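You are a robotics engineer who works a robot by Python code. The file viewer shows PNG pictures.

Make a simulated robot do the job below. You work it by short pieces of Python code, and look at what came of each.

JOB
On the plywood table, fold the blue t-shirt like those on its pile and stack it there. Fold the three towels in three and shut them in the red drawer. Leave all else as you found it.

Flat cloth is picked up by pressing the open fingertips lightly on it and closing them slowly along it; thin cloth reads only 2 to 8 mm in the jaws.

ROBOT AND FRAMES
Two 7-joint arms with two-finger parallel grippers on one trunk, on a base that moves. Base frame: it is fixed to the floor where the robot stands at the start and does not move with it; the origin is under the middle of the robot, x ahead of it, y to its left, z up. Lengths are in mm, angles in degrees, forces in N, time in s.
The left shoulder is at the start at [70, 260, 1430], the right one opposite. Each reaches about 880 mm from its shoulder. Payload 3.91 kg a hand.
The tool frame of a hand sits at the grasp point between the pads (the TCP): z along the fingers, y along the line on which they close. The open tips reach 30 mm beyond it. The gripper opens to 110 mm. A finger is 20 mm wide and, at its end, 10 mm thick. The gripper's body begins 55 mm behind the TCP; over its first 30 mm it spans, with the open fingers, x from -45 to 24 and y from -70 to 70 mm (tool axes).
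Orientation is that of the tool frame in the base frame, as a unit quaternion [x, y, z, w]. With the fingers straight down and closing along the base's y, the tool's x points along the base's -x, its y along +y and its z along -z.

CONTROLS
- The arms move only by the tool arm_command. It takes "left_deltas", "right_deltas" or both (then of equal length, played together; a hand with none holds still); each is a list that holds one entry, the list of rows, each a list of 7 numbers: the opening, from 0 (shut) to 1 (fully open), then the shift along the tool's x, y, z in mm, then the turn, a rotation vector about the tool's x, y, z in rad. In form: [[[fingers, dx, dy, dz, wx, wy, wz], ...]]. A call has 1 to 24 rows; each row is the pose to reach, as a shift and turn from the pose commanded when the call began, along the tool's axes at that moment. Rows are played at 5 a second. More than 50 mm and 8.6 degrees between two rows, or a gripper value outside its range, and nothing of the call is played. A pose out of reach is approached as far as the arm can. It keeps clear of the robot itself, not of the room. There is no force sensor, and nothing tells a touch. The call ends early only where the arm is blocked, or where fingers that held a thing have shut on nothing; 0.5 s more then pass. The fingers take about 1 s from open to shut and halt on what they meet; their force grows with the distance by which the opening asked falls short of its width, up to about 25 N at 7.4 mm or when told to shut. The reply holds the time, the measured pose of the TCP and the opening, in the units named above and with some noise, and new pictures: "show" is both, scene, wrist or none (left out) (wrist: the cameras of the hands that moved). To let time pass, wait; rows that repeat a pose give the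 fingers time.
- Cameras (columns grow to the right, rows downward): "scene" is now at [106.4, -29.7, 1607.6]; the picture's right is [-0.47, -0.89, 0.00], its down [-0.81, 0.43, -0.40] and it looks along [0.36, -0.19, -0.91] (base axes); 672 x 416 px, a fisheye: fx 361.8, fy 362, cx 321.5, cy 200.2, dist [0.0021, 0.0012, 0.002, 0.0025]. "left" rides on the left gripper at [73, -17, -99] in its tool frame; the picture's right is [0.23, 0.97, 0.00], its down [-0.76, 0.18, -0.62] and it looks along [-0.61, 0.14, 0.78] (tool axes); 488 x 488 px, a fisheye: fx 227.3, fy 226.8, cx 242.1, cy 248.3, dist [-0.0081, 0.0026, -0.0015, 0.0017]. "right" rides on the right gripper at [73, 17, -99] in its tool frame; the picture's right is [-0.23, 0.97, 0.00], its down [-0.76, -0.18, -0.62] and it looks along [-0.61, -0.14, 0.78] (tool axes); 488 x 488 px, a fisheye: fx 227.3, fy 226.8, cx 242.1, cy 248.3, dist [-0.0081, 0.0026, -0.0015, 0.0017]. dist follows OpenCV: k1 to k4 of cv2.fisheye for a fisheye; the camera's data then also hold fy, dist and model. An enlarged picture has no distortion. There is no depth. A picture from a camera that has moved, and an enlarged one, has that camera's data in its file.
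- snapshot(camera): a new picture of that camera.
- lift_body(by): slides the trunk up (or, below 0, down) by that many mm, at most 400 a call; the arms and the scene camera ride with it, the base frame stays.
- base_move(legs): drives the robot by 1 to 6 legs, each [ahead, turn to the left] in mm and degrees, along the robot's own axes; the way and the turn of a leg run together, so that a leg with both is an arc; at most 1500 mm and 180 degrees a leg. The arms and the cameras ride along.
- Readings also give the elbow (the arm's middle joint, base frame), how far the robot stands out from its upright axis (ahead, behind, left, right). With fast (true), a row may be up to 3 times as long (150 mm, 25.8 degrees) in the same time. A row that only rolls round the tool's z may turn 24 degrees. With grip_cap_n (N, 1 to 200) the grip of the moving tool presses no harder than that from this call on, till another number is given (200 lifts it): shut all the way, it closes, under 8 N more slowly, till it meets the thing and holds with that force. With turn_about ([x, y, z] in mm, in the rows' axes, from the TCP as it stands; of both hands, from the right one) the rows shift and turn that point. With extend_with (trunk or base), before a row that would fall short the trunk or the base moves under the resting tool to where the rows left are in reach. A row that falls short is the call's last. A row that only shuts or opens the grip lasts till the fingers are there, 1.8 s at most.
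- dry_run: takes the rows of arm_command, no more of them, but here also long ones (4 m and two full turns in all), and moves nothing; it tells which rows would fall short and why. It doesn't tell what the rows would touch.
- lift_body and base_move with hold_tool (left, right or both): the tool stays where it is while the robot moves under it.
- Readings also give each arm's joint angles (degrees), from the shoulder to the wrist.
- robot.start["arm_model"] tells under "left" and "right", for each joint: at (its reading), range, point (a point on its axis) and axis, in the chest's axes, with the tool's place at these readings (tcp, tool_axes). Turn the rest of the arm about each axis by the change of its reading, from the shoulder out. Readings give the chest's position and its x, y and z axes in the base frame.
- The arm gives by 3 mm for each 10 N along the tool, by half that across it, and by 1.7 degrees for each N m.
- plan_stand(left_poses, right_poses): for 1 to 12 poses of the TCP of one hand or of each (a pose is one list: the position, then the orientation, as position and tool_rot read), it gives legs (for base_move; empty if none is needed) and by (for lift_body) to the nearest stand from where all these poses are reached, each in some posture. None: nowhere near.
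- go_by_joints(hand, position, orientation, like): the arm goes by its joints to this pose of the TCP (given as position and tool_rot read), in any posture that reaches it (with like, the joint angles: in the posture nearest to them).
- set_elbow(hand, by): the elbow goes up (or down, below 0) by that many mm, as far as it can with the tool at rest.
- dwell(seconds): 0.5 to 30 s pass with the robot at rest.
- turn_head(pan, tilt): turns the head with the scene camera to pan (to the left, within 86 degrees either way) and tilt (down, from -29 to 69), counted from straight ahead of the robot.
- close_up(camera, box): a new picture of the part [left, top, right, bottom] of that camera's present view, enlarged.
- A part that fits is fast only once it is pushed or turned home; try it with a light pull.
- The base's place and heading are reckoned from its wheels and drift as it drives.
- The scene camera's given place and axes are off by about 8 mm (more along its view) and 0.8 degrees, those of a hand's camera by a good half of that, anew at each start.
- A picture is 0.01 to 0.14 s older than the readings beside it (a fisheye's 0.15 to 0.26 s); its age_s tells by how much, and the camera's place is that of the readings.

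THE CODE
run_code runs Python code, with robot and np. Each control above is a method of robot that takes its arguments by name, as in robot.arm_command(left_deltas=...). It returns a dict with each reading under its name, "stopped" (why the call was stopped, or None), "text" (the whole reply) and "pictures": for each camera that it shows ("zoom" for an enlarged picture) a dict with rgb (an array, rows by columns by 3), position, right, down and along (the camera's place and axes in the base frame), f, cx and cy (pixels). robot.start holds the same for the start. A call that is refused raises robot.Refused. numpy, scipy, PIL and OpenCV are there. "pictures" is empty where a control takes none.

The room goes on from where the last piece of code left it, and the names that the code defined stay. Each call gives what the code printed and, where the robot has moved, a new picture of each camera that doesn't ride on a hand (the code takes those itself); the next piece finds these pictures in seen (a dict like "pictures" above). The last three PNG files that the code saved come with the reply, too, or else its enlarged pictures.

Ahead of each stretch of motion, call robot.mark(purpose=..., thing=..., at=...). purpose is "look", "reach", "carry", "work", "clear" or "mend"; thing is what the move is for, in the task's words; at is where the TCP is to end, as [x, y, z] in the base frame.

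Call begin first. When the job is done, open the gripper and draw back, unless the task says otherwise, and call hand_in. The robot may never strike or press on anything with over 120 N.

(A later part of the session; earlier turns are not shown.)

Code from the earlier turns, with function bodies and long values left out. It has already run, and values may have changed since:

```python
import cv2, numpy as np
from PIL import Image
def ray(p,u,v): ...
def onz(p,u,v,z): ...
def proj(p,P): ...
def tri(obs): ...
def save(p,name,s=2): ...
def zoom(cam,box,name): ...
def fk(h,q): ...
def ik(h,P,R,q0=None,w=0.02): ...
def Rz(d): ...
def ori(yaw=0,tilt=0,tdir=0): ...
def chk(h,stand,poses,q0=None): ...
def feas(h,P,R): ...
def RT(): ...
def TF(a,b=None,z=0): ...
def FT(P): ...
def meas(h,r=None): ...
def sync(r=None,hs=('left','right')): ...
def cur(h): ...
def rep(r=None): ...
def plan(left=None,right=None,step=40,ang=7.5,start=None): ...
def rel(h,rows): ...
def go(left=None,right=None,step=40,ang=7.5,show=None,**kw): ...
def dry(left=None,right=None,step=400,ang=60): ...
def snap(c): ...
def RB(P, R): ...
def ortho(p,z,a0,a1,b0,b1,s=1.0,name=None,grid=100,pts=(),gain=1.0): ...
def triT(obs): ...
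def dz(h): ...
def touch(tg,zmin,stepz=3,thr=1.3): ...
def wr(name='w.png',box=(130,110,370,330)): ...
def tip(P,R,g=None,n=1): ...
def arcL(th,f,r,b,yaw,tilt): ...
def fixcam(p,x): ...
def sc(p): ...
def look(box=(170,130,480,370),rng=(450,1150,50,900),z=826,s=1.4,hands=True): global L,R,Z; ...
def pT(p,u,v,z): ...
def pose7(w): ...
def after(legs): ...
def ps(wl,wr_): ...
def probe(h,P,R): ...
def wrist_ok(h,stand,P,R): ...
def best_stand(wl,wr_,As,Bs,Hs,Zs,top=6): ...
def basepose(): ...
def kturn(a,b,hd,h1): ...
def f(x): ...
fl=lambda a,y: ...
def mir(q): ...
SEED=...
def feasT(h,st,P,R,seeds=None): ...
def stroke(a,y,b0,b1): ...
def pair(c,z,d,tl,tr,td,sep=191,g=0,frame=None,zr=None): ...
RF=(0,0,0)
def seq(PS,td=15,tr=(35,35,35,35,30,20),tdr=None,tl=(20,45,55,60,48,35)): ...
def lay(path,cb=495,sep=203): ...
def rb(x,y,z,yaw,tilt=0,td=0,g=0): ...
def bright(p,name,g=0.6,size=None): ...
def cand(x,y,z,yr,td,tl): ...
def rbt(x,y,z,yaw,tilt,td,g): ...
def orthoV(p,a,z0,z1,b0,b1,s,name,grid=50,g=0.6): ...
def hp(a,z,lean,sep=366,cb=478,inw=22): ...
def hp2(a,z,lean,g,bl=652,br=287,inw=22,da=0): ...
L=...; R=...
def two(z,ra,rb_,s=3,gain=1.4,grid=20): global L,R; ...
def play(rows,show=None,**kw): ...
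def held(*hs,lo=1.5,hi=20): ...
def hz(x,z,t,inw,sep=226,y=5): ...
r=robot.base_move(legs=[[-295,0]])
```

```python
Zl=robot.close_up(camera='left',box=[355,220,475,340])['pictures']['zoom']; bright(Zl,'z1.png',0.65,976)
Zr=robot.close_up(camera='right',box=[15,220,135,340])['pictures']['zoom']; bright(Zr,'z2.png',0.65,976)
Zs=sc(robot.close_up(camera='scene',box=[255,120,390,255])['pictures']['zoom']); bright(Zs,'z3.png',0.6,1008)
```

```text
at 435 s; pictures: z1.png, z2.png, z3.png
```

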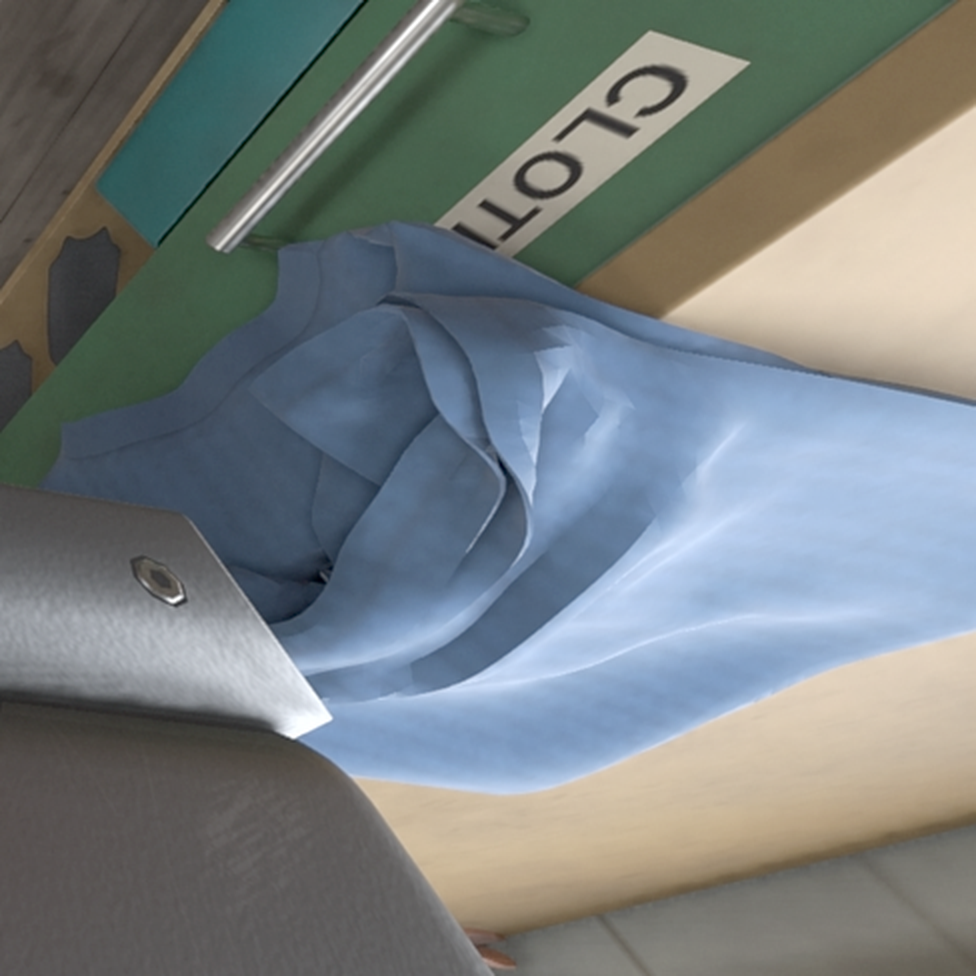

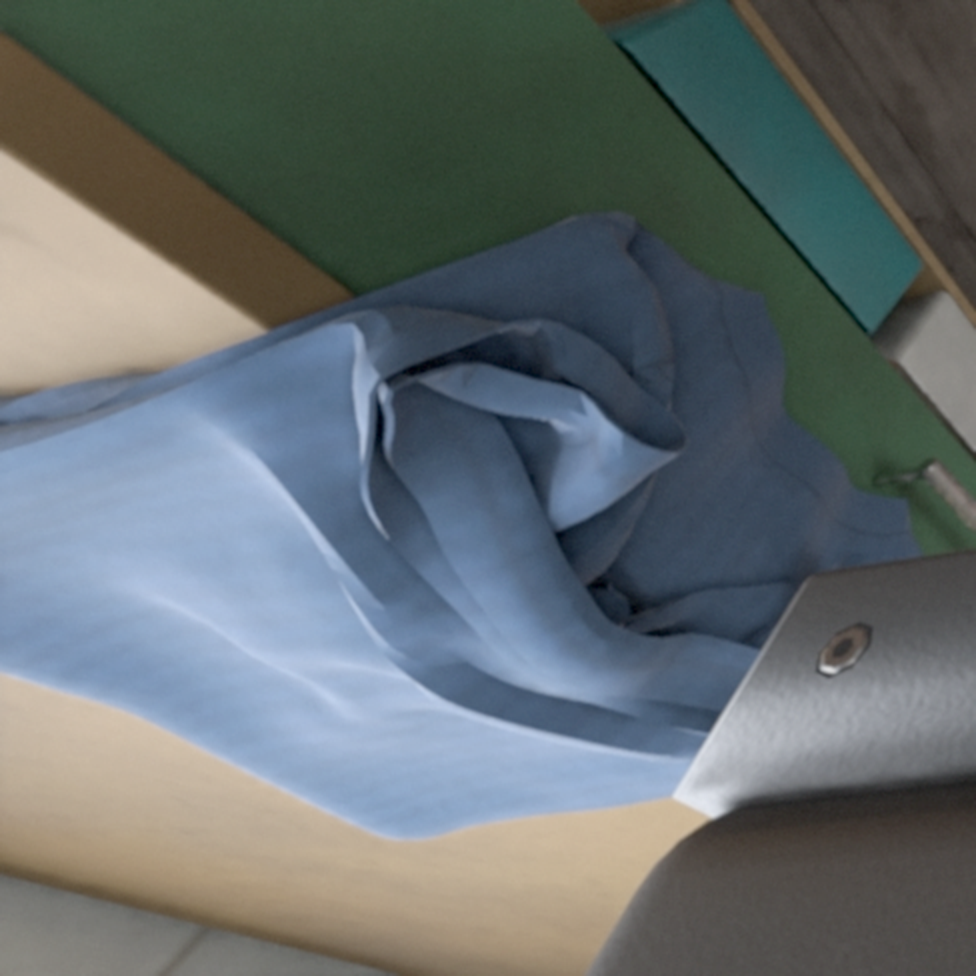

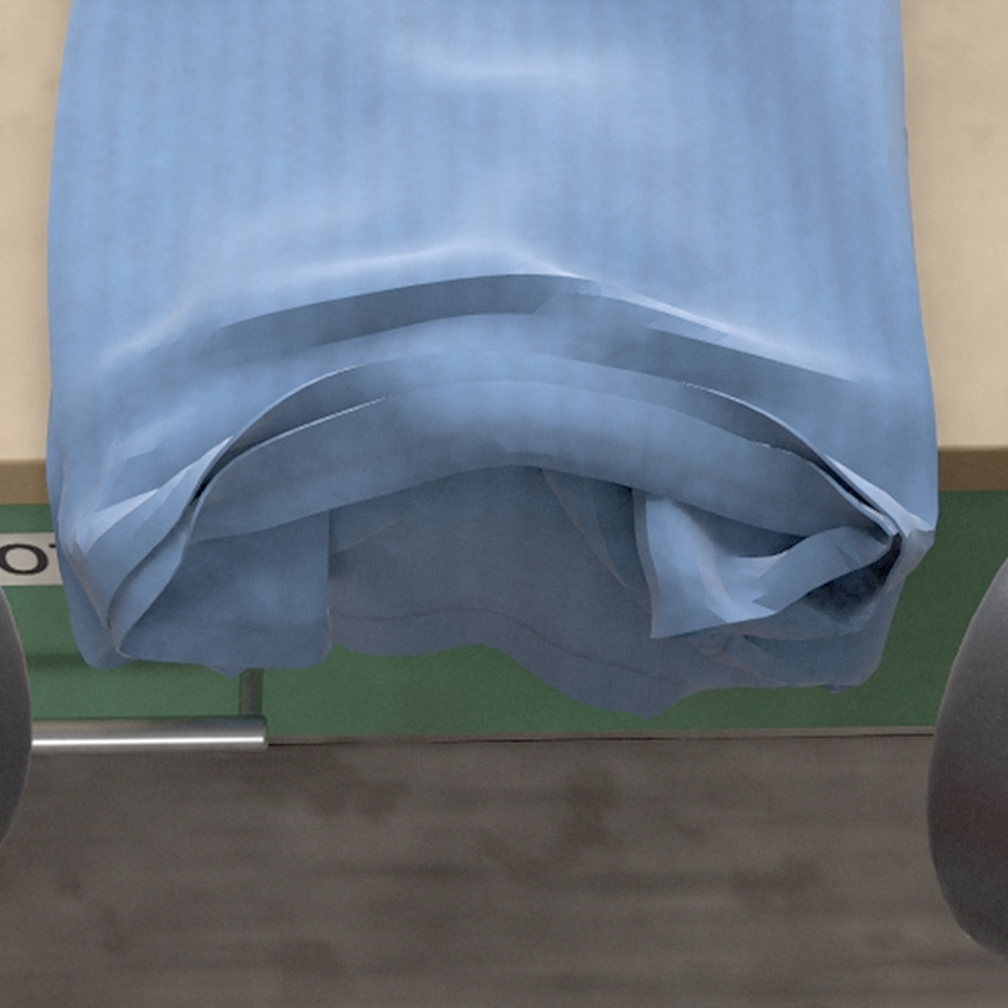

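```python
k=672/1008
def T3(name,*o): print(name,*triT(list(o)))
S_=lambda u,v:(Zs,u*k,v*k); L_=lambda u,v:(Zl,u/2,v/2); R_=lambda u,v:(Zr,u/2,v/2)
T3('L shoulder corner',S_(95,667),L_(395,222))
T3('L hem corner',S_(115,652),L_(385,300))
T3('L flap corner',S_(328,655),L_(252,390))
T3('L collar tip',S_(235,677),L_(280,250))
T3('handle end',S_(265,738),L_(215,245))
T3('R flap tip',S_(652,638),R_(683,452))
T3('R hem corner',S_(935,530),R_(350,320))
T3('R shoulder corner',S_(865,683),R_(632,218))
T3('R collar tip',S_(650,716),R_(765,297))
T3('R collar tip LR',L_(62,425),R_(765,297))
T3('arch',S_(385,398),L_(468,550))
T3('arch R',S_(682,383),R_(388,538))
print([pT(Zl,u/2,v/2,821.5).round(1) for u,v in((665,318),(970,105))],[pT(Zr,u/2,v/2,821.5).round(1) for u,v in((268,328),(2,150))])
```

```text
L shoulder corner [462.1 619.  766.9] [1.5 1.5]
L hem corner [443.  605.3 800.5] [1. 1.]
L flap corner [453.4 545.2 784.5] [0.7 0.7]
L collar tip [485.4 580.4 724. ] [0.8 0.8]
handle end [469.4 570.7 711.7] [0.6 0.6]
R flap tip [437.8 448.6 815.3] [0.8 0.8]
R hem corner [465.1 366.1 829. ] [0.9 0.9]
R shoulder corner [457.7 381.8 754. ] [3.3 3.3]
R collar tip [468.6 444.9 723.2] [0. 0.]
R collar tip LR [472.4 447.3 717.7] [1.8 1.8]
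arch [511.3 529.5 839.3] [4.5 4.5]
arch R [507.5 435.8 848.9] [4.2 4.2]
[array([500.6, 628.6, 821.5]), array([497.6, 700.4, 821.5])] [array([508.8, 365.8, 821.5]), array([509.6, 303.3, 821.5])]
at 435 s; pictures: none, as the robot has not moved
```

```python
GL=Rz(-12)@ori(-90,86,0); GRr=Rz(18)@ori(90,86,0)
Rs=ori(90,20,15)
wl=[tip((420,690,900),Rz(-4)@ori(-90,25,0),.6),tip((440,690,890),Rz(-5)@ori(-90,35,0),.7),tip((440,690,880),Rz(-7)@ori(-90,45,0),.8),tip((440,685,865),Rz(-9)@ori(-90,55,0),.9),tip((440,680,850),Rz(-10)@ori(-90,62,0),1)]
wr_=[tip((500,450,915),ori(90,12,15),.3),tip((585,492,885),Rs,.25),tip((575,492,853),Rs,.25),tip((515,492,842),Rs,.25),tip((455,492,828),Rs,.25)]
wl2=[tip((440,675,830),Rz(-11)@ori(-90,72,0),1),tip((440,670,813),GL,1),tip((480,660,813),GL,1)]
wr2=[tip((420,420,850),Rz(8)@ori(90,45,0),.6),tip((425,325,805),GRr,1),tip((480,328,800),GRr,1)]
wl3=[tip((484,622,814),GL,1),tip((483,607,832),GL,0)]
wr3=[tip((484,372,802),GRr,1),tip((483,383,832),GRr,0)]
r=dry(wl+wl2+wl3,wr_+wr2+wr3,step=90,ang=20)
```

```text
right hand would fall short: row 13, 14, 15, 16, 17 (row 13: joint 3 at its end (1 is at the shoulder); short by 41.0 mm and 14.0 degrees; another posture of the arm reaches the last pose; with extend_with the robot looks for a place from which the rows are in reach)
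at 435 s; pictures: scene
```

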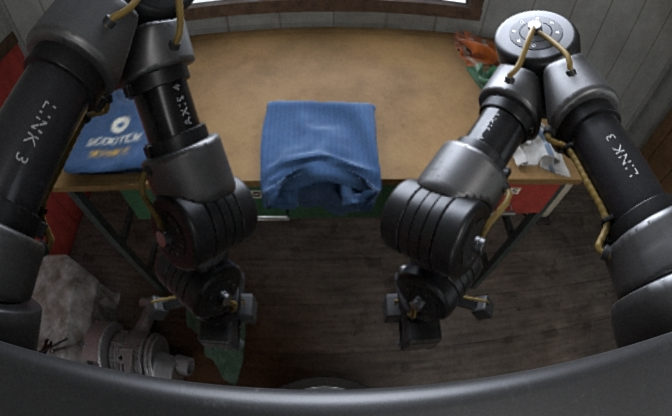

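```python
print(SEED)
am=robot.start['arm_model']['right']; print([ (j['range']) for j in am['joints']] if 'joints' in am else am.keys())
st=(*basepose(),1249.3)
for h,w in (('left',wl3[-1]),('right',wr3[-1])):
    Pc=Rz(-st[2])@(w[0]-[st[0],st[1],st[3]]); Rc=Rz(-st[2])@w[1]
    seen_=[]
    rng=np.random.default_rng(0)
    for i in range(25):
        q0=np.array([rng.uniform(-20,120),rng.uniform(-10,80),rng.uniform(-140,140),rng.uniform(20,130),rng.uniform(-80,80),rng.uniform(-60,60),rng.uniform(-150,150)])
        q,e=ik(h,Pc,Rc,q0,w=0.01)
        if e<1.5 and all(np.abs(q-s).max()>25 for s in seen_): seen_.append(q); print(h,q.round(0),fk(h,q)[2][3].round(0))
```

```text
[[22, -8, -24, 77, 9, -101, 17], [40, 40, -80, 110, -20, -90, 0], [50, 20, 0, 30, 0, -90, 0], [60, 80, -100, 110, -60, -30, 0], [10, 10, -20, 120, 0, -60, -40], [70, 95, -100, 120, -70, 0, 40]]
dict_keys(['at', 'range', 'point', 'axis', 'slides', 'tcp', 'tool_axes'])
left [  44.   23. -117.   85.   78.  -36.  -45.] [ 311.  384. -266.]
left [  -3.  -21.   15.   93.  -26.   -8. -110.] [  81.  132. -357.]
left [  5.  14. -40.  93.  27.  -8. -77.] [ 123.  331. -369.]
left [ 25.  25. -80.  90.  57. -20. -58.] [ 223.  394. -321.]
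right [  48.   22. -122.   84.   73.  -33.  -38.] [ 327. -378. -253.]
right [  -1.  -21.   17.   91.  -33.  -10. -110.] [  95. -133. -357.]
right [  8.  16. -44.  92.  22.  -8. -73.] [ 144. -342. -363.]
right [ -2.  -4.  -9.  92.  -9.  -6. -94.] [  89. -229. -378.]
right [ 28.  25. -84.  88.  51. -18. -54.] [ 241. -394. -311.]
at 435 s; pictures: none, as the robot has not moved
```

```python
r=go(wl,wr_,step=35,ang=7)
look(box=(230,90,420,280),rng=(400,900,250,750),z=836,s=2,hands=False)
for name,w2 in (('a',[tip((400,420,850),Rz(10)@ori(90,40,0),.6),tip((400,330,810),Rz(25)@ori(90,86,0),1),tip((480,328,800),GRr,1)]),
                ('b',[tip((430,380,860),Rz(20)@ori(90,45,0),.6),tip((460,300,810),Rz(30)@ori(90,86,0),1),tip((480,328,800),GRr,1)]),
                ('c',[tip((410,400,830),Rz(5)@ori(90,55,0),.6),tip((430,340,800),Rz(10)@ori(90,86,0),1),tip((480,328,800),GRr,1)])):
    print(name,end=' '); r=dry(wl2+wl3,w2+wr3,step=40,ang=8)
```

```text
left T [413.6 684.3 864.6] dev [-0.3 -0.3  0.5] angdev 0.3 w 109.9 q [70, 31, -144, 114, 73, -63, -30]
right T [444.9 490.  855.8] dev [-0.2  0.6 -0.4] angdev 0.3 w 27.6 q [88, -2, -120, 84, -54, -17, 85]
t 440.6 base T [-114.9  485.7] hd -0.8 chest z 1252.2 stopped None
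a every row is in reach
b every row is in reach
c right hand would fall short: row 6, 7, 8, 9, 10, 11, 12, 13, 14 (row 6: joint 3, 5 at its end (1 is at the shoulder); short by 18.0 mm and 7.0 degrees; another posture of the arm reaches the last pose; with extend_with the robot looks for a place from which the rows are in reach)
at 441 s; pictures: scene, z.png, o.png
```

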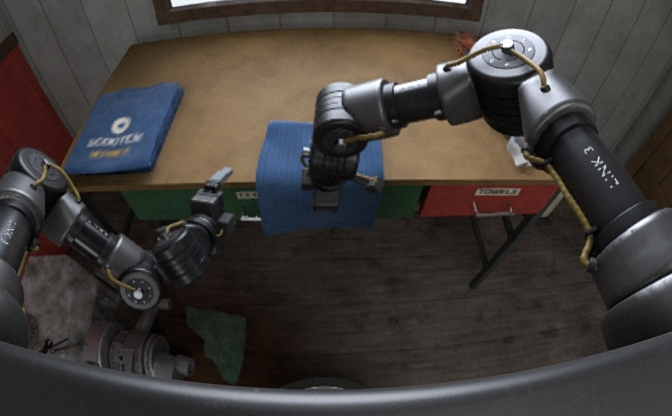

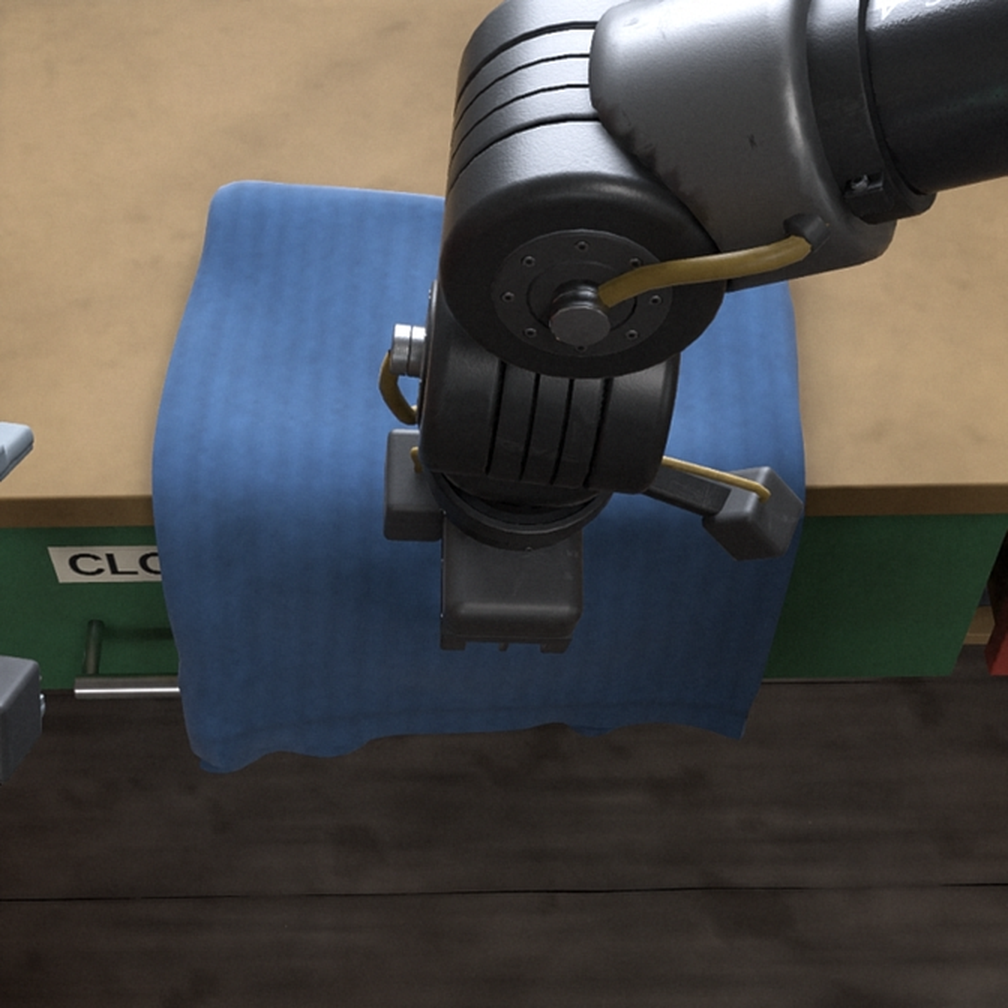

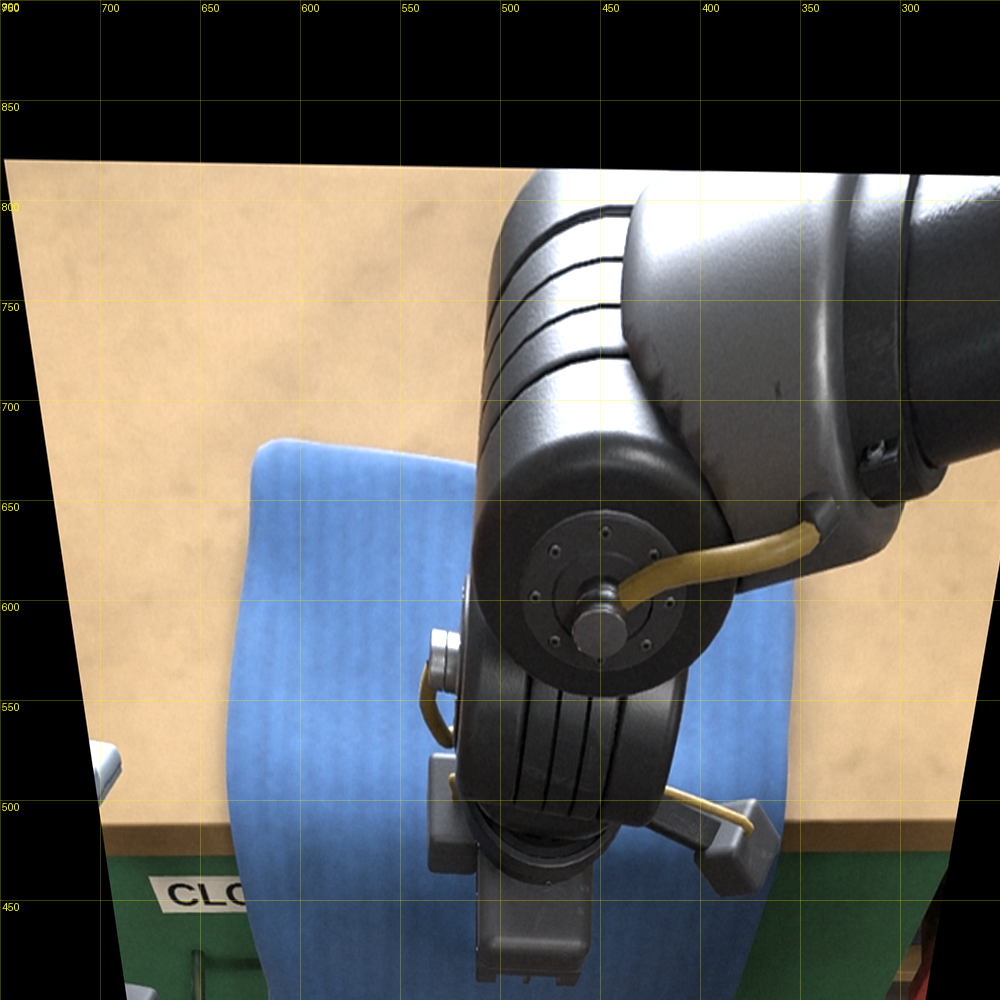

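```python
L=snap('left'); R=snap('right')
Image.fromarray((255*(np.hstack([L['rgb'],R['rgb']])/255.)**.7).astype(np.uint8)).resize((1464,732),Image.LANCZOS).save('w.png')
```

```text
at 441 s; pictures: w.png
```

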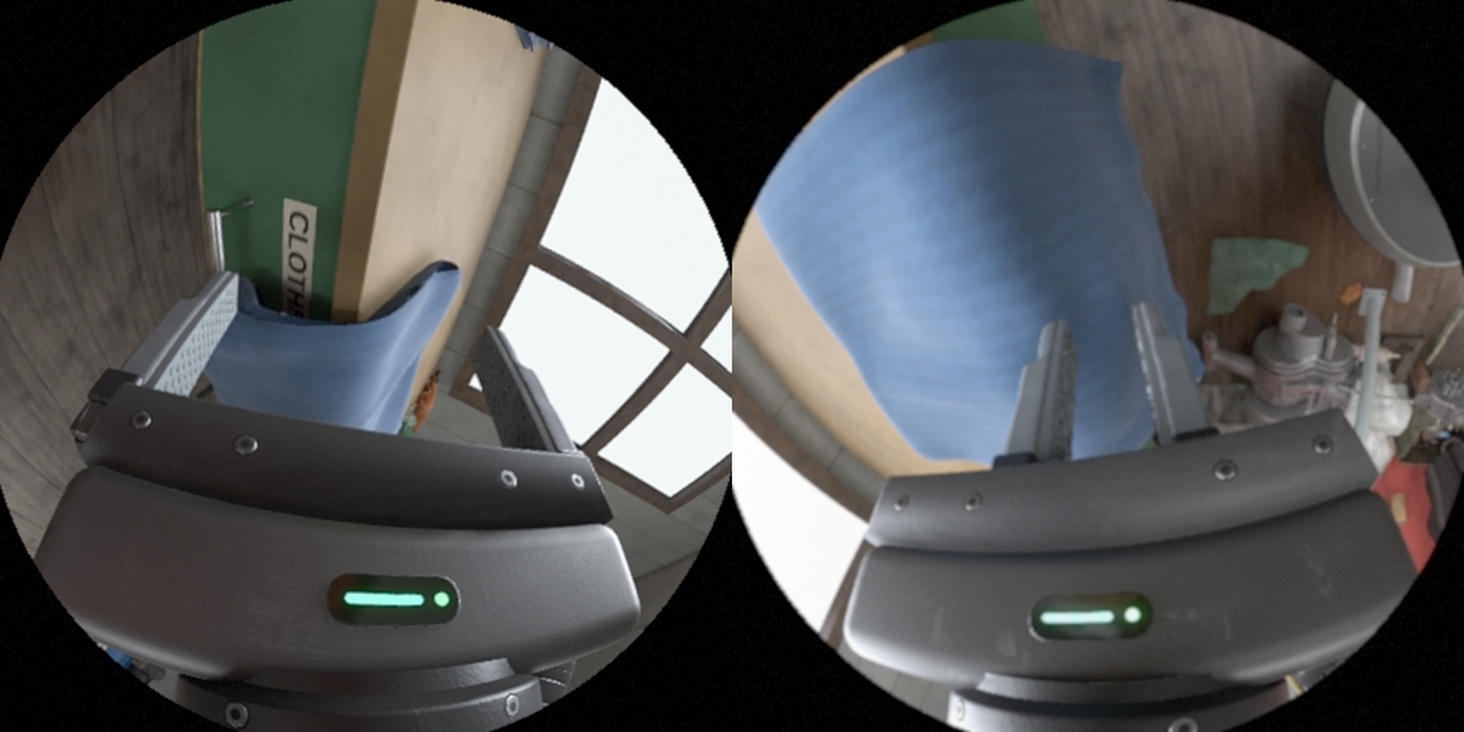

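```python
Rp=ori(0,25,0)
w=[tip((455,492,870),ori(80,20,10),.4),tip((550,495,875),Rp,1),tip((552,495,846),Rp,1)]
r=dry(None,w+[tip((552,495,830),Rp,1),tip((645,495,830),Rp,1)],step=40,ang=8)
if 'every row' in r['text']:
    robot.mark(purpose='mend',thing='blue t-shirt',at=TF(630,495,860).tolist())
    r=go(None,w,step=25,ang=8)
    P=cur('right')[0]
    touch({'right':(P[0],P[1],P[2]-4)},zmin=P[2]-20,stepz=2,thr=1.3)
    rep()
```

```text
every row is in reach
left T [414.  684.5 864.4] dev [ 0.1 -0.1  0.3] angdev 0.3 w 109.9 q [71, 32, -144, 116, 74, -64, -32]
right T [539.2 495.9 871.9] dev [-0.1  0.9 -1.3] angdev 0.2 w 109.7 q [81, -6, -102, 56, -63, -23, 150]
t 443.7 base T [-114.8  485.7] hd -0.8 chest z 1244.8 stopped None
right 869.1892336110993 lag -0.6 None
right 867.1892336110993 lag -0.6 None
right 865.1892336110993 lag -0.2 None
right 863.1892336110993 lag 0.5 None
right 861.1892336110993 lag 1.5 None
left T [413.4 684.3 864.8] dev [-0.5 -0.3  0.7] angdev 0.1 w 109.9 q [71, 32, -144, 116, 74, -64, -32]
right T [538.9 496.1 862.7] dev [-0.4  1.1  1.5] angdev 0.2 w 109.4 q [80, -6, -103, 55, -62, -24, 149]
t 446.3 base T [-114.9  485.7] hd -0.8 chest z 1244.8 stopped None
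at 446 s; pictures: scene
```

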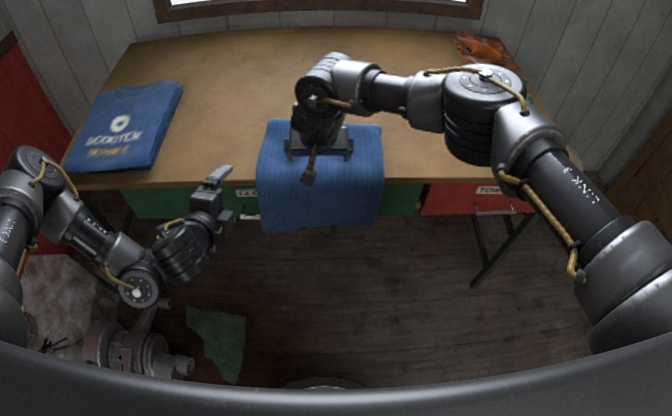

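```python
P=cur('right')[0]
r=go(None,[(P+[5,0,-0.7],None,None),(P+[95,0,-0.7],None,None,8)],step=15)
look(box=(230,90,420,280),rng=(400,900,250,750),z=836,s=2)
```

```text
left T [413.3 684.4 864.9] dev [-0.6 -0.2  0.8] angdev 0.1 w 109.9 q [71, 32, -144, 116, 74, -64, -32]
right T [633.4 496.6 862. ] dev [-0.9  1.6  1.5] angdev 0.3 w 109.7 q [64, -19, -29, 17, -10, -59, 42]
t 451.0 base T [-114.8  485.7] hd -0.8 chest z 1244.0 stopped None
at 452 s; pictures: scene, z.png, o.png, w.png
```

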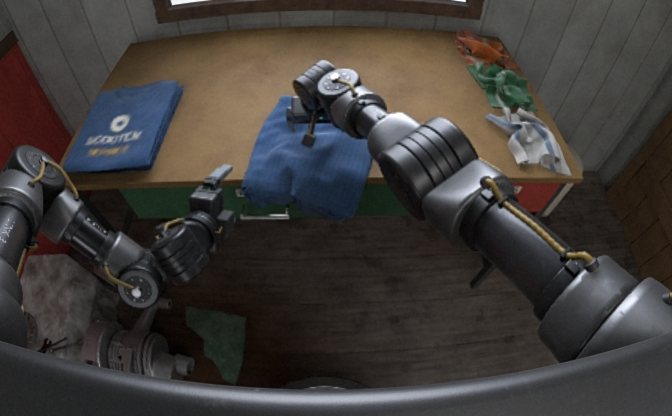

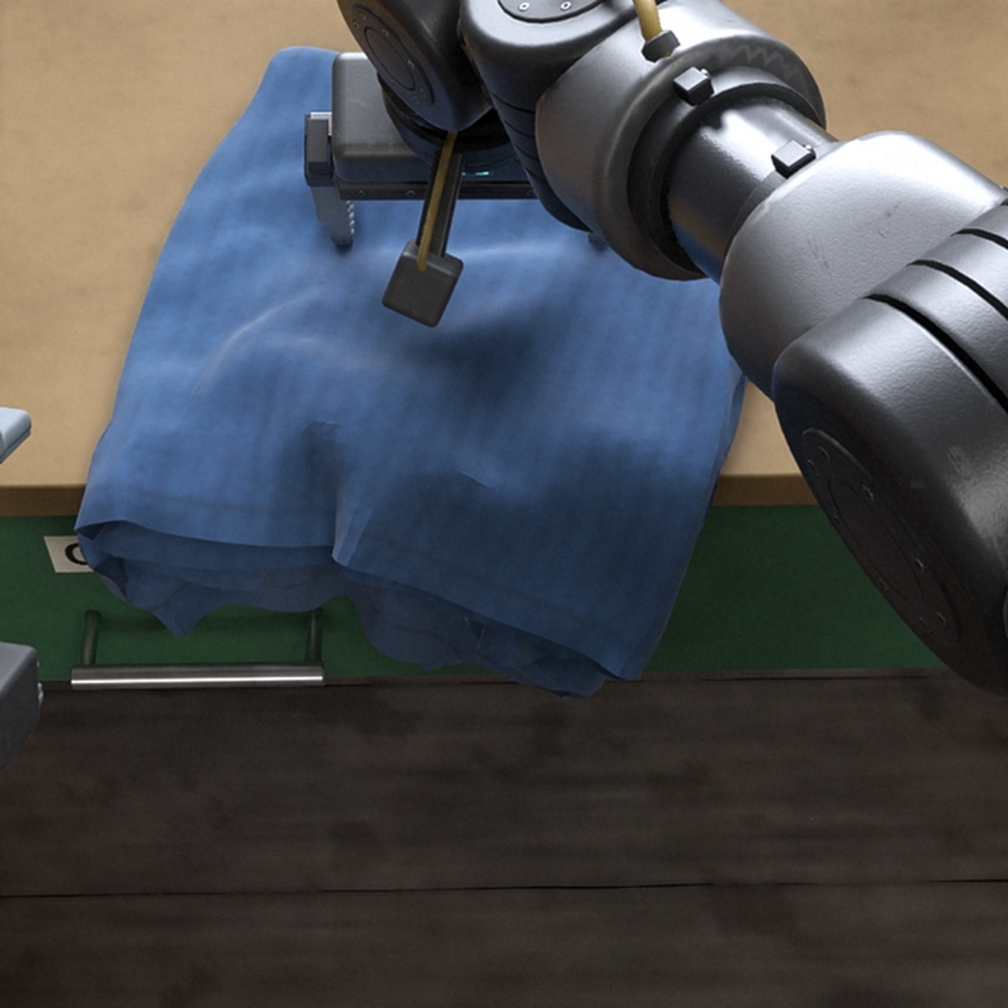

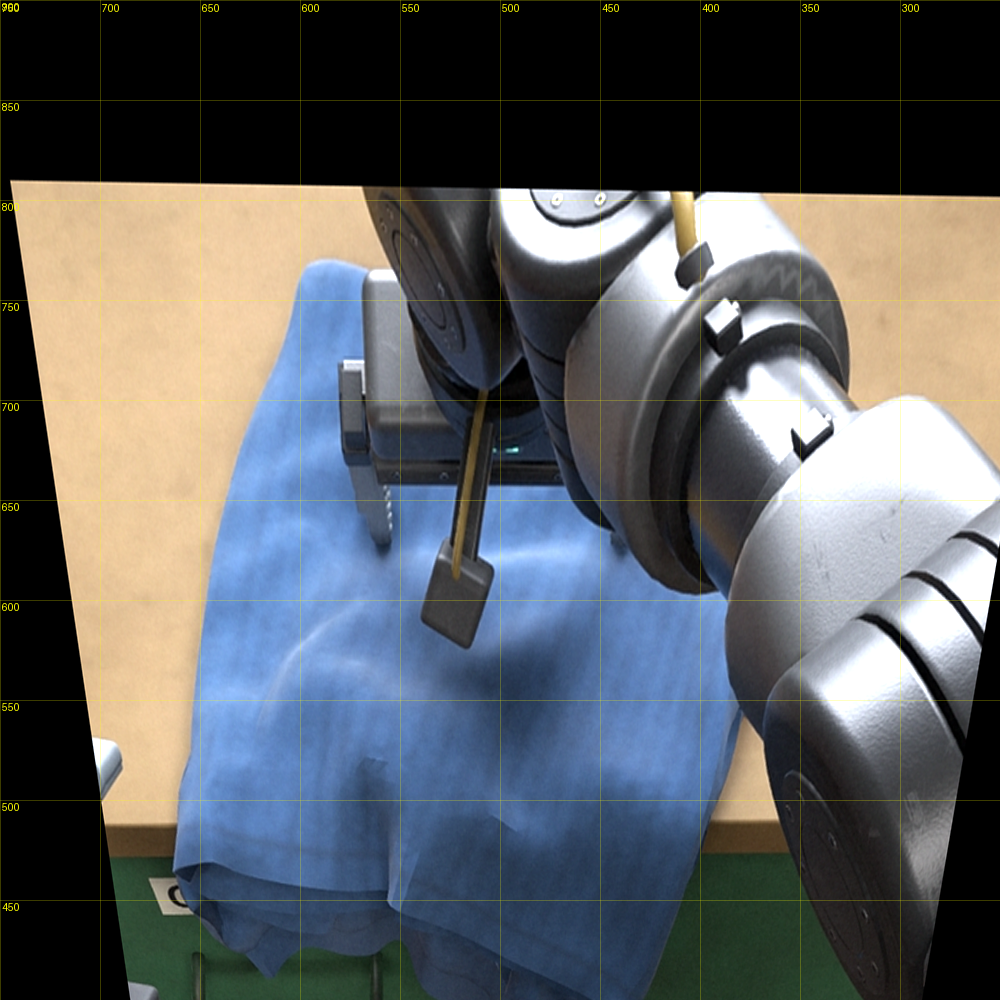

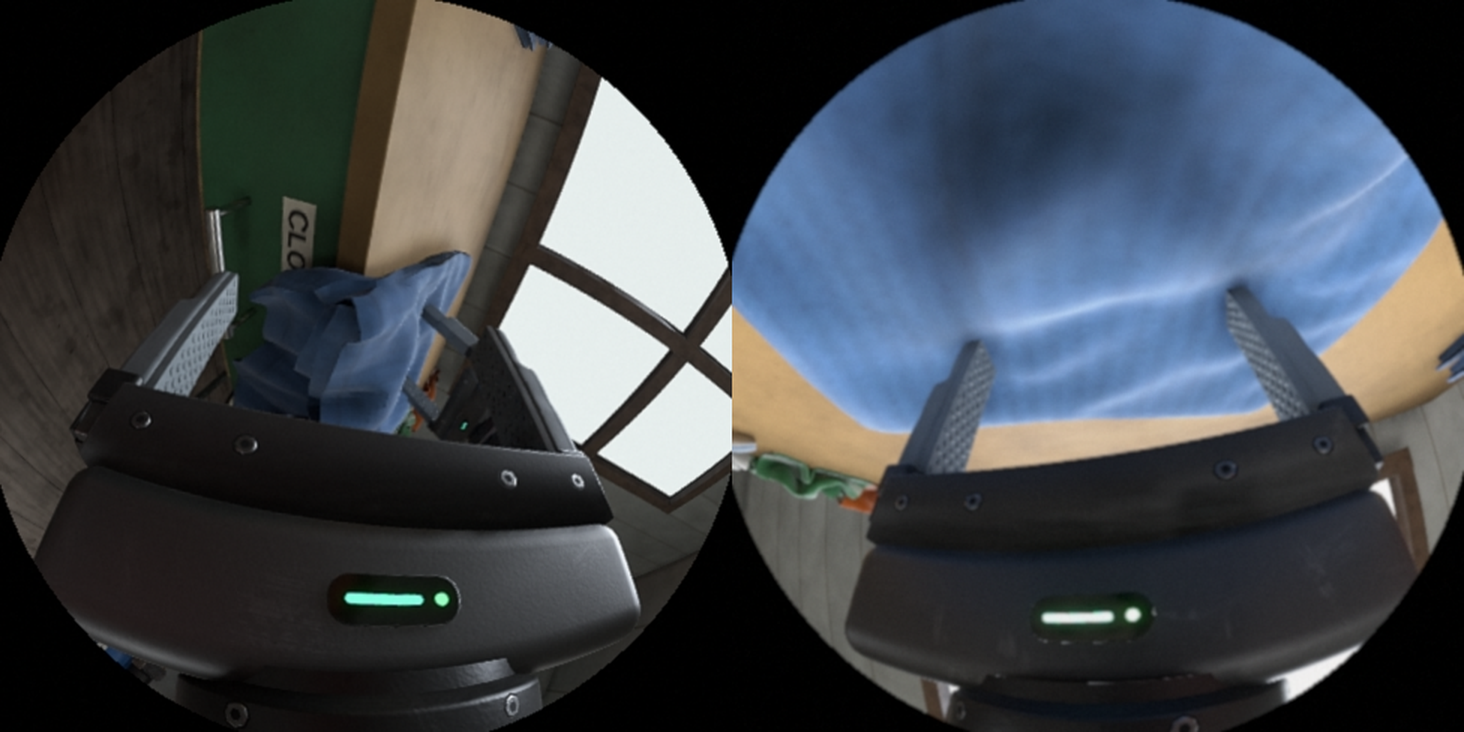

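```python
P=cur('right')[0]
r=go(None,[(P+[-5,0,25],None,1),tip((560,428,862),Rp,.36),tip((560,428,840),Rp,.36)],step=30)
P=cur('right')[0]
touch({'right':(P[0],P[1],P[2]-4)},zmin=P[2]-16,stepz=2,thr=1.3)
P=cur('right')[0]
r=go(None,[(P+[44,-12,-0.5],None,None,5)],step=15)
look(box=(230,90,420,280),rng=(400,900,250,750),z=836,s=2)
```

```text
left T [413.8 684.5 864.6] dev [-0.1 -0.1  0.5] angdev 0.2 w 109.9 q [71, 32, -144, 116, 73, -64, -31]
right T [547.2 428.5 866.7] dev [-0.1  0.5 -0.5] angdev 0.2 w 40.1 q [40, -5, -24, 72, -36, -86, 60]
t 453.4 base T [-114.8  485.7] hd -0.8 chest z 1244.8 stopped None
right 863.1892336110993 lag 0.1 None
right 861.1892336110993 lag 0.7 None
right 859.1892336110993 lag 1.5 None
left T [413.1 684.5 864.9] dev [-0.8 -0.1  0.8] angdev 0.1 w 109.9 q [71, 32, -144, 116, 74, -64, -32]
right T [590.6 416.5 860.5] dev [-0.7  0.5  1.8] angdev 0.3 w 39.8 q [47, -4, -26, 58, -32, -78, 57]
t 457.1 base T [-114.9  485.7] hd -0.8 chest z 1244.8 stopped None
at 458 s; pictures: scene, z.png, o.png, w.png
```

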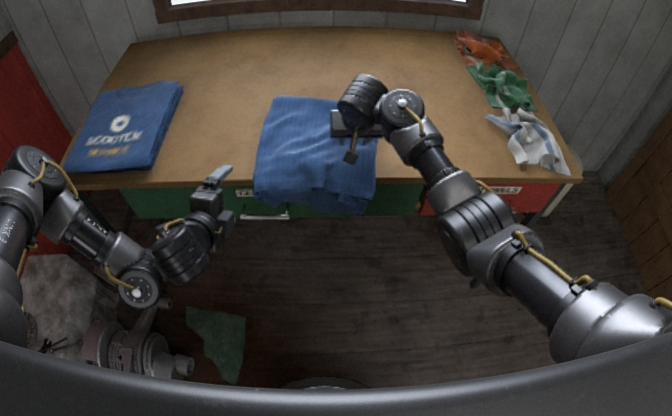

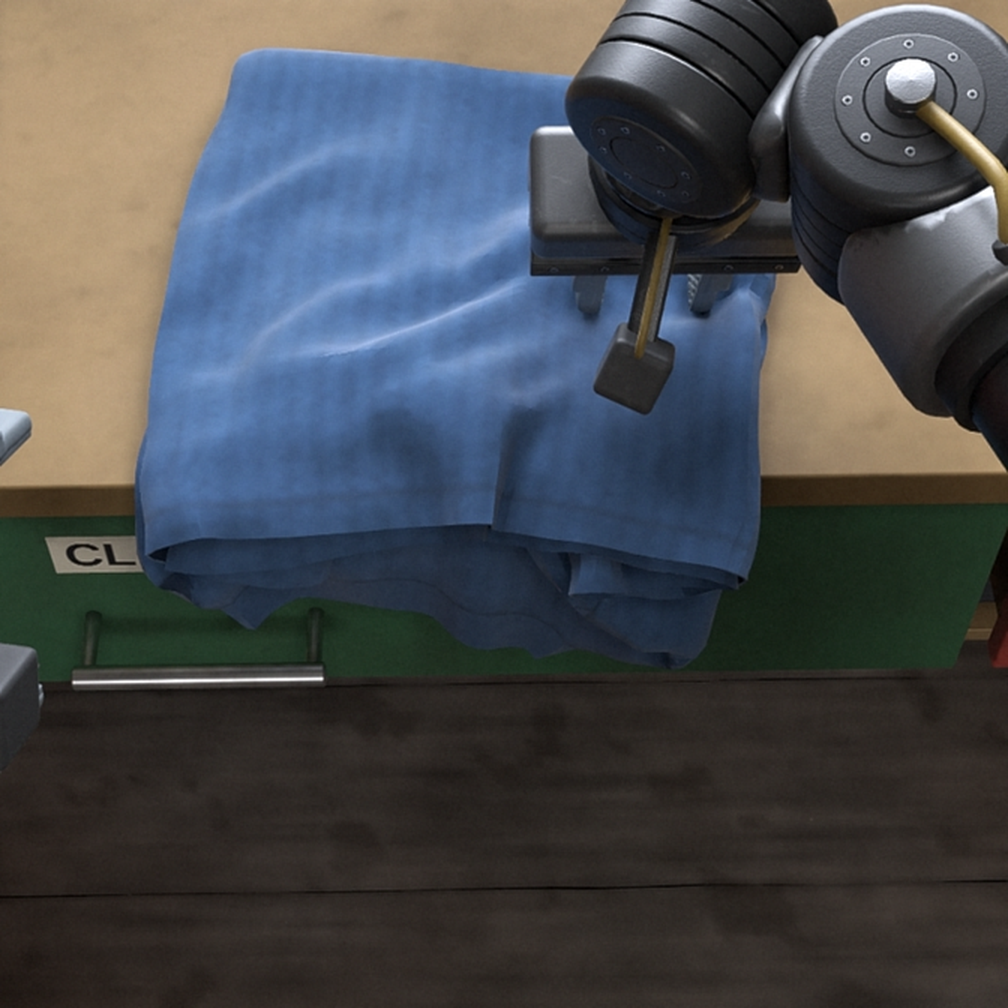

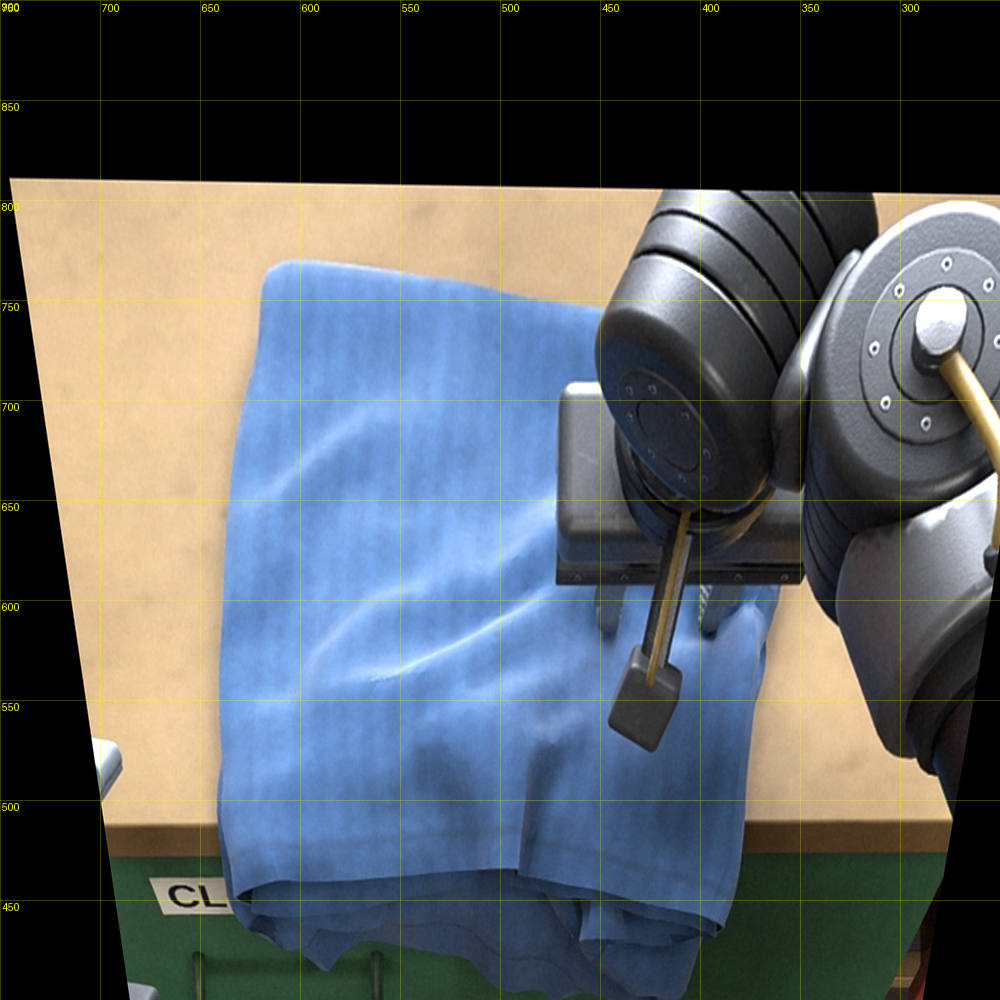

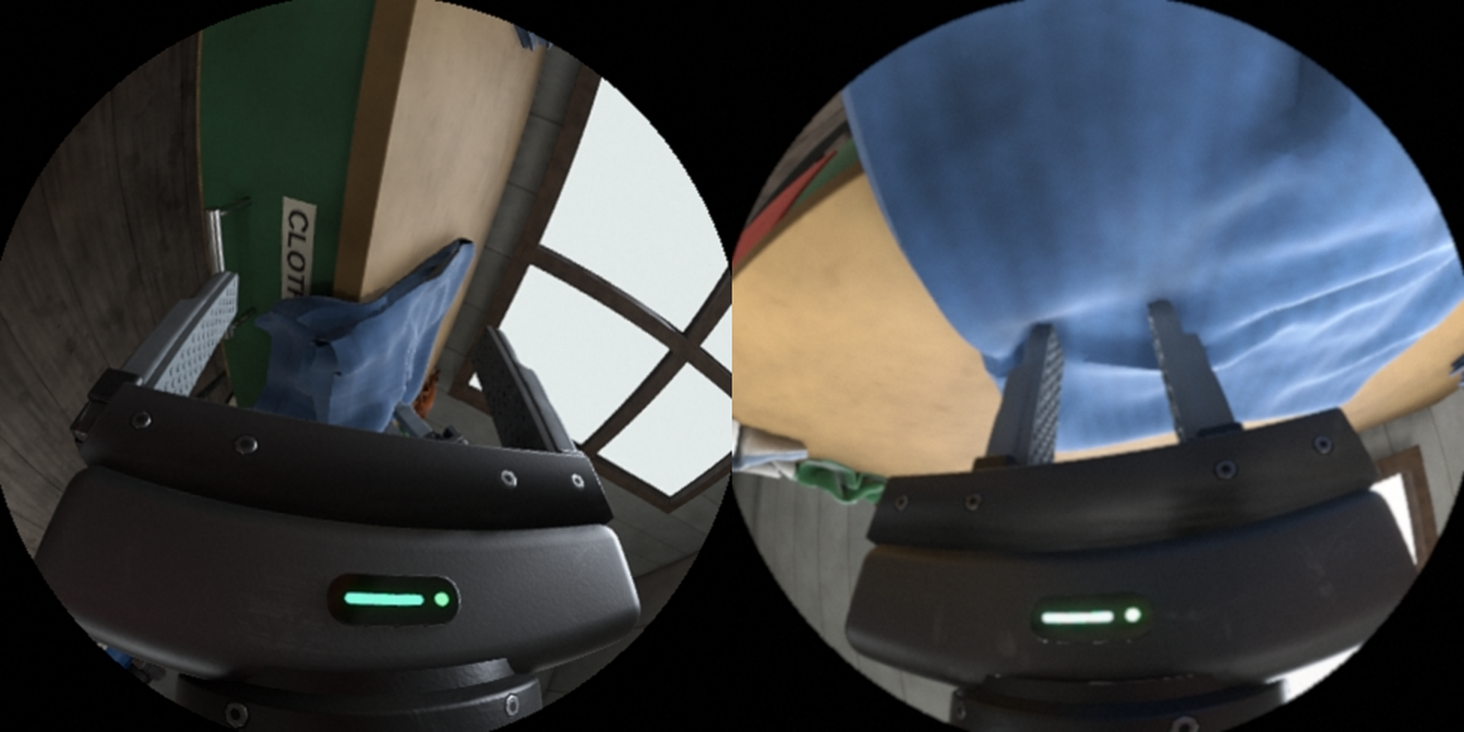

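```python
P=cur('right')[0]
w1=[(P+[-14,3,1.2],None,None,2),(P+[-14,3,35],None,None)]
wl2=[tip((440,675,830),Rz(-11)@ori(-90,72,0),1),tip((440,680,815),GL,1),tip((470,685,820),GL,1)]
w2=[tip((470,340,885),Rz(15)@ori(35,45,0),.7),tip((430,315,830),Rz(18)@ori(75,78,0),1),tip((465,320,800),GRr,1)]
r=dry([(None,None,None)]*2+wl2,w1+w2,step=40,ang=9)
if 'every row' in r['text']:
    r=go(None,w1,step=20)
    robot.mark(purpose='reach',thing='blue t-shirt',at=TF(455,615,835).tolist())
    r=go(wl2,w2,step=35,ang=7.5)
    Zs=sc(robot.close_up(camera='scene',box=[240,80,400,240])['pictures']['zoom']); bright(Zs,'z3.png',0.6,1008)
    L=snap('left'); R=snap('right')
    Image.fromarray((255*(np.hstack([L['rgb'],R['rgb']])/255.)**.7).astype(np.uint8)).resize((1464,732),Image.LANCZOS).save('w.png')
```

```text
every row is in reach
left T [413.8 684.5 864.7] dev [-0.1 -0.1  0.6] angdev 0.2 w 109.9 q [71, 32, -144, 116, 74, -64, -32]
right T [576.9 419.5 893.7] dev [-0.4  0.5  0. ] angdev 0.2 w 40.1 q [45, -6, -21, 66, -36, -86, 56]
t 458.7 base T [-114.8  485.7] hd -0.8 chest z 1244.8 stopped None
left T [441.  691.  822.4] dev [ 0.3 -0.3  0.3] angdev 0.4 w 109.9 q [37, 34, -107, 90, 72, -25, -45]
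right T [437.1 311.7 802.3] dev [0.6 0.9 0.2] angdev 0.3 w 109.9 q [16, 31, -68, 90, 41, -7, -55]
t 463.1 base T [-114.9  485.7] hd -0.8 chest z 1244.4 stopped None
at 463 s; pictures: scene, z3.png, w.png
```

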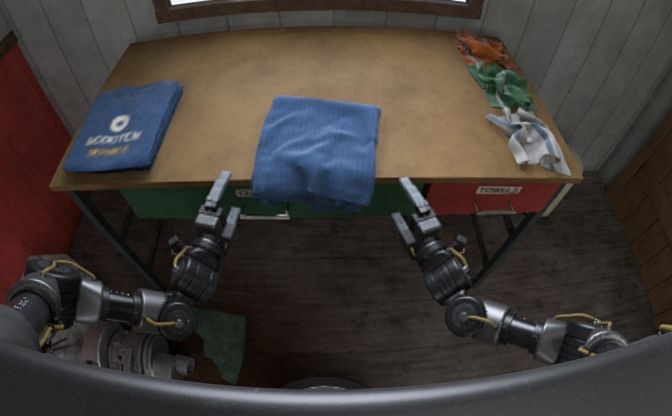

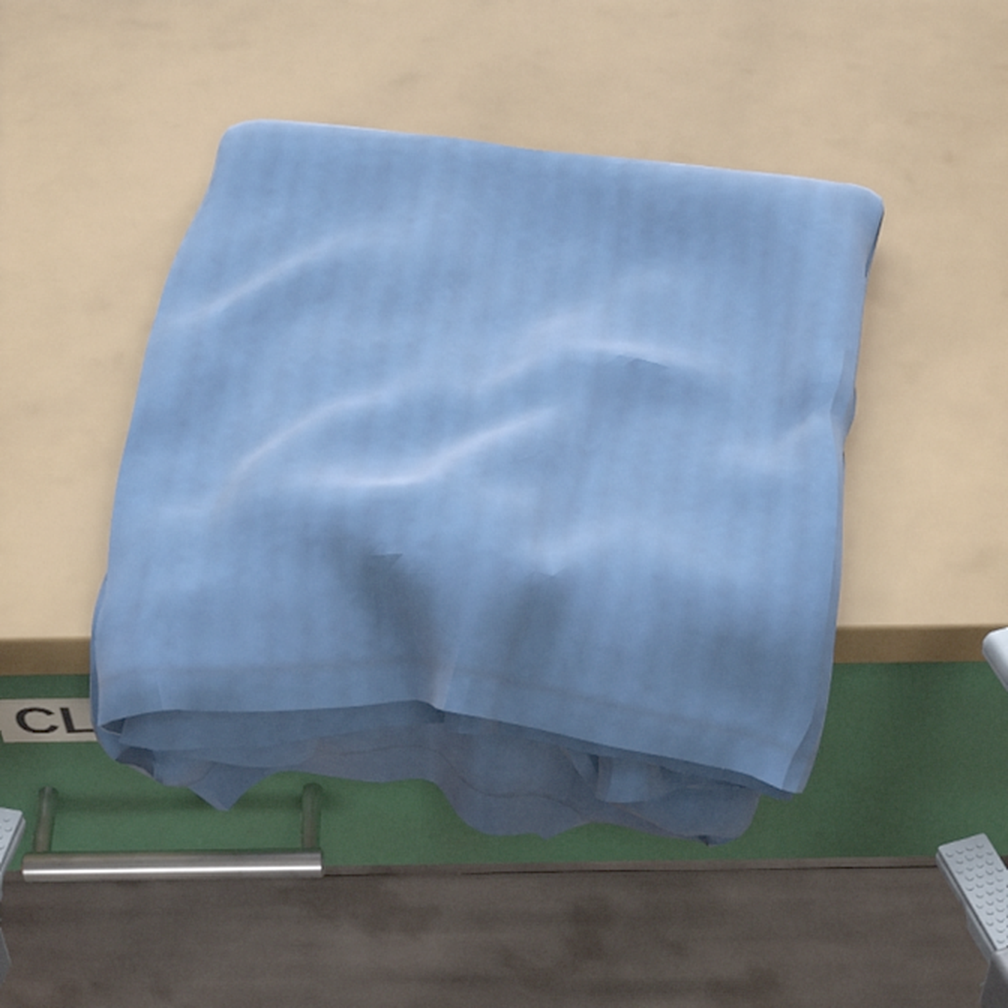

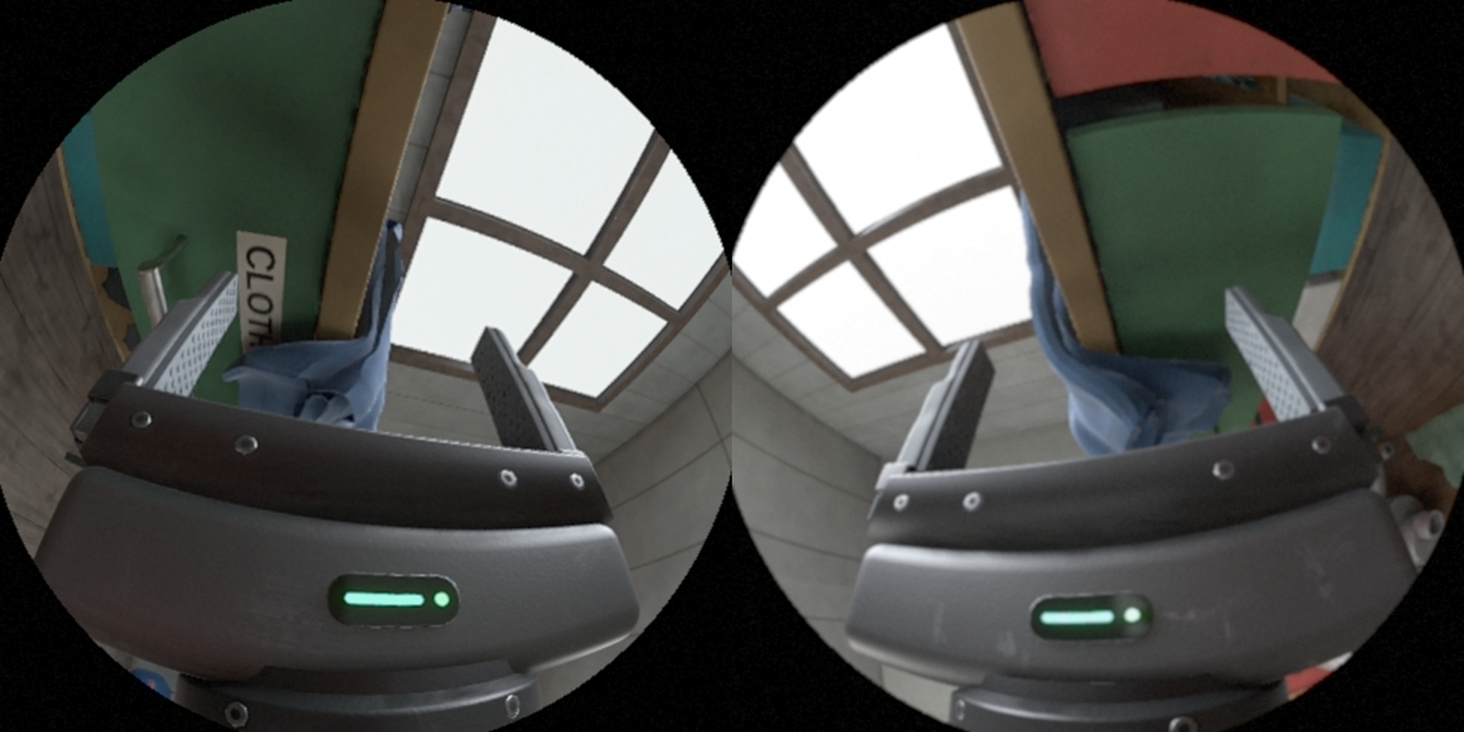

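```python
Zl=robot.close_up(camera='left',box=[140,190,270,320])['pictures']['zoom']; bright(Zl,'z1.png',0.65,976)
Zr=robot.close_up(camera='right',box=[205,190,345,330])['pictures']['zoom']; bright(Zr,'z2.png',0.65,976)
```

```text
at 463 s; pictures: z1.png, z2.png
```

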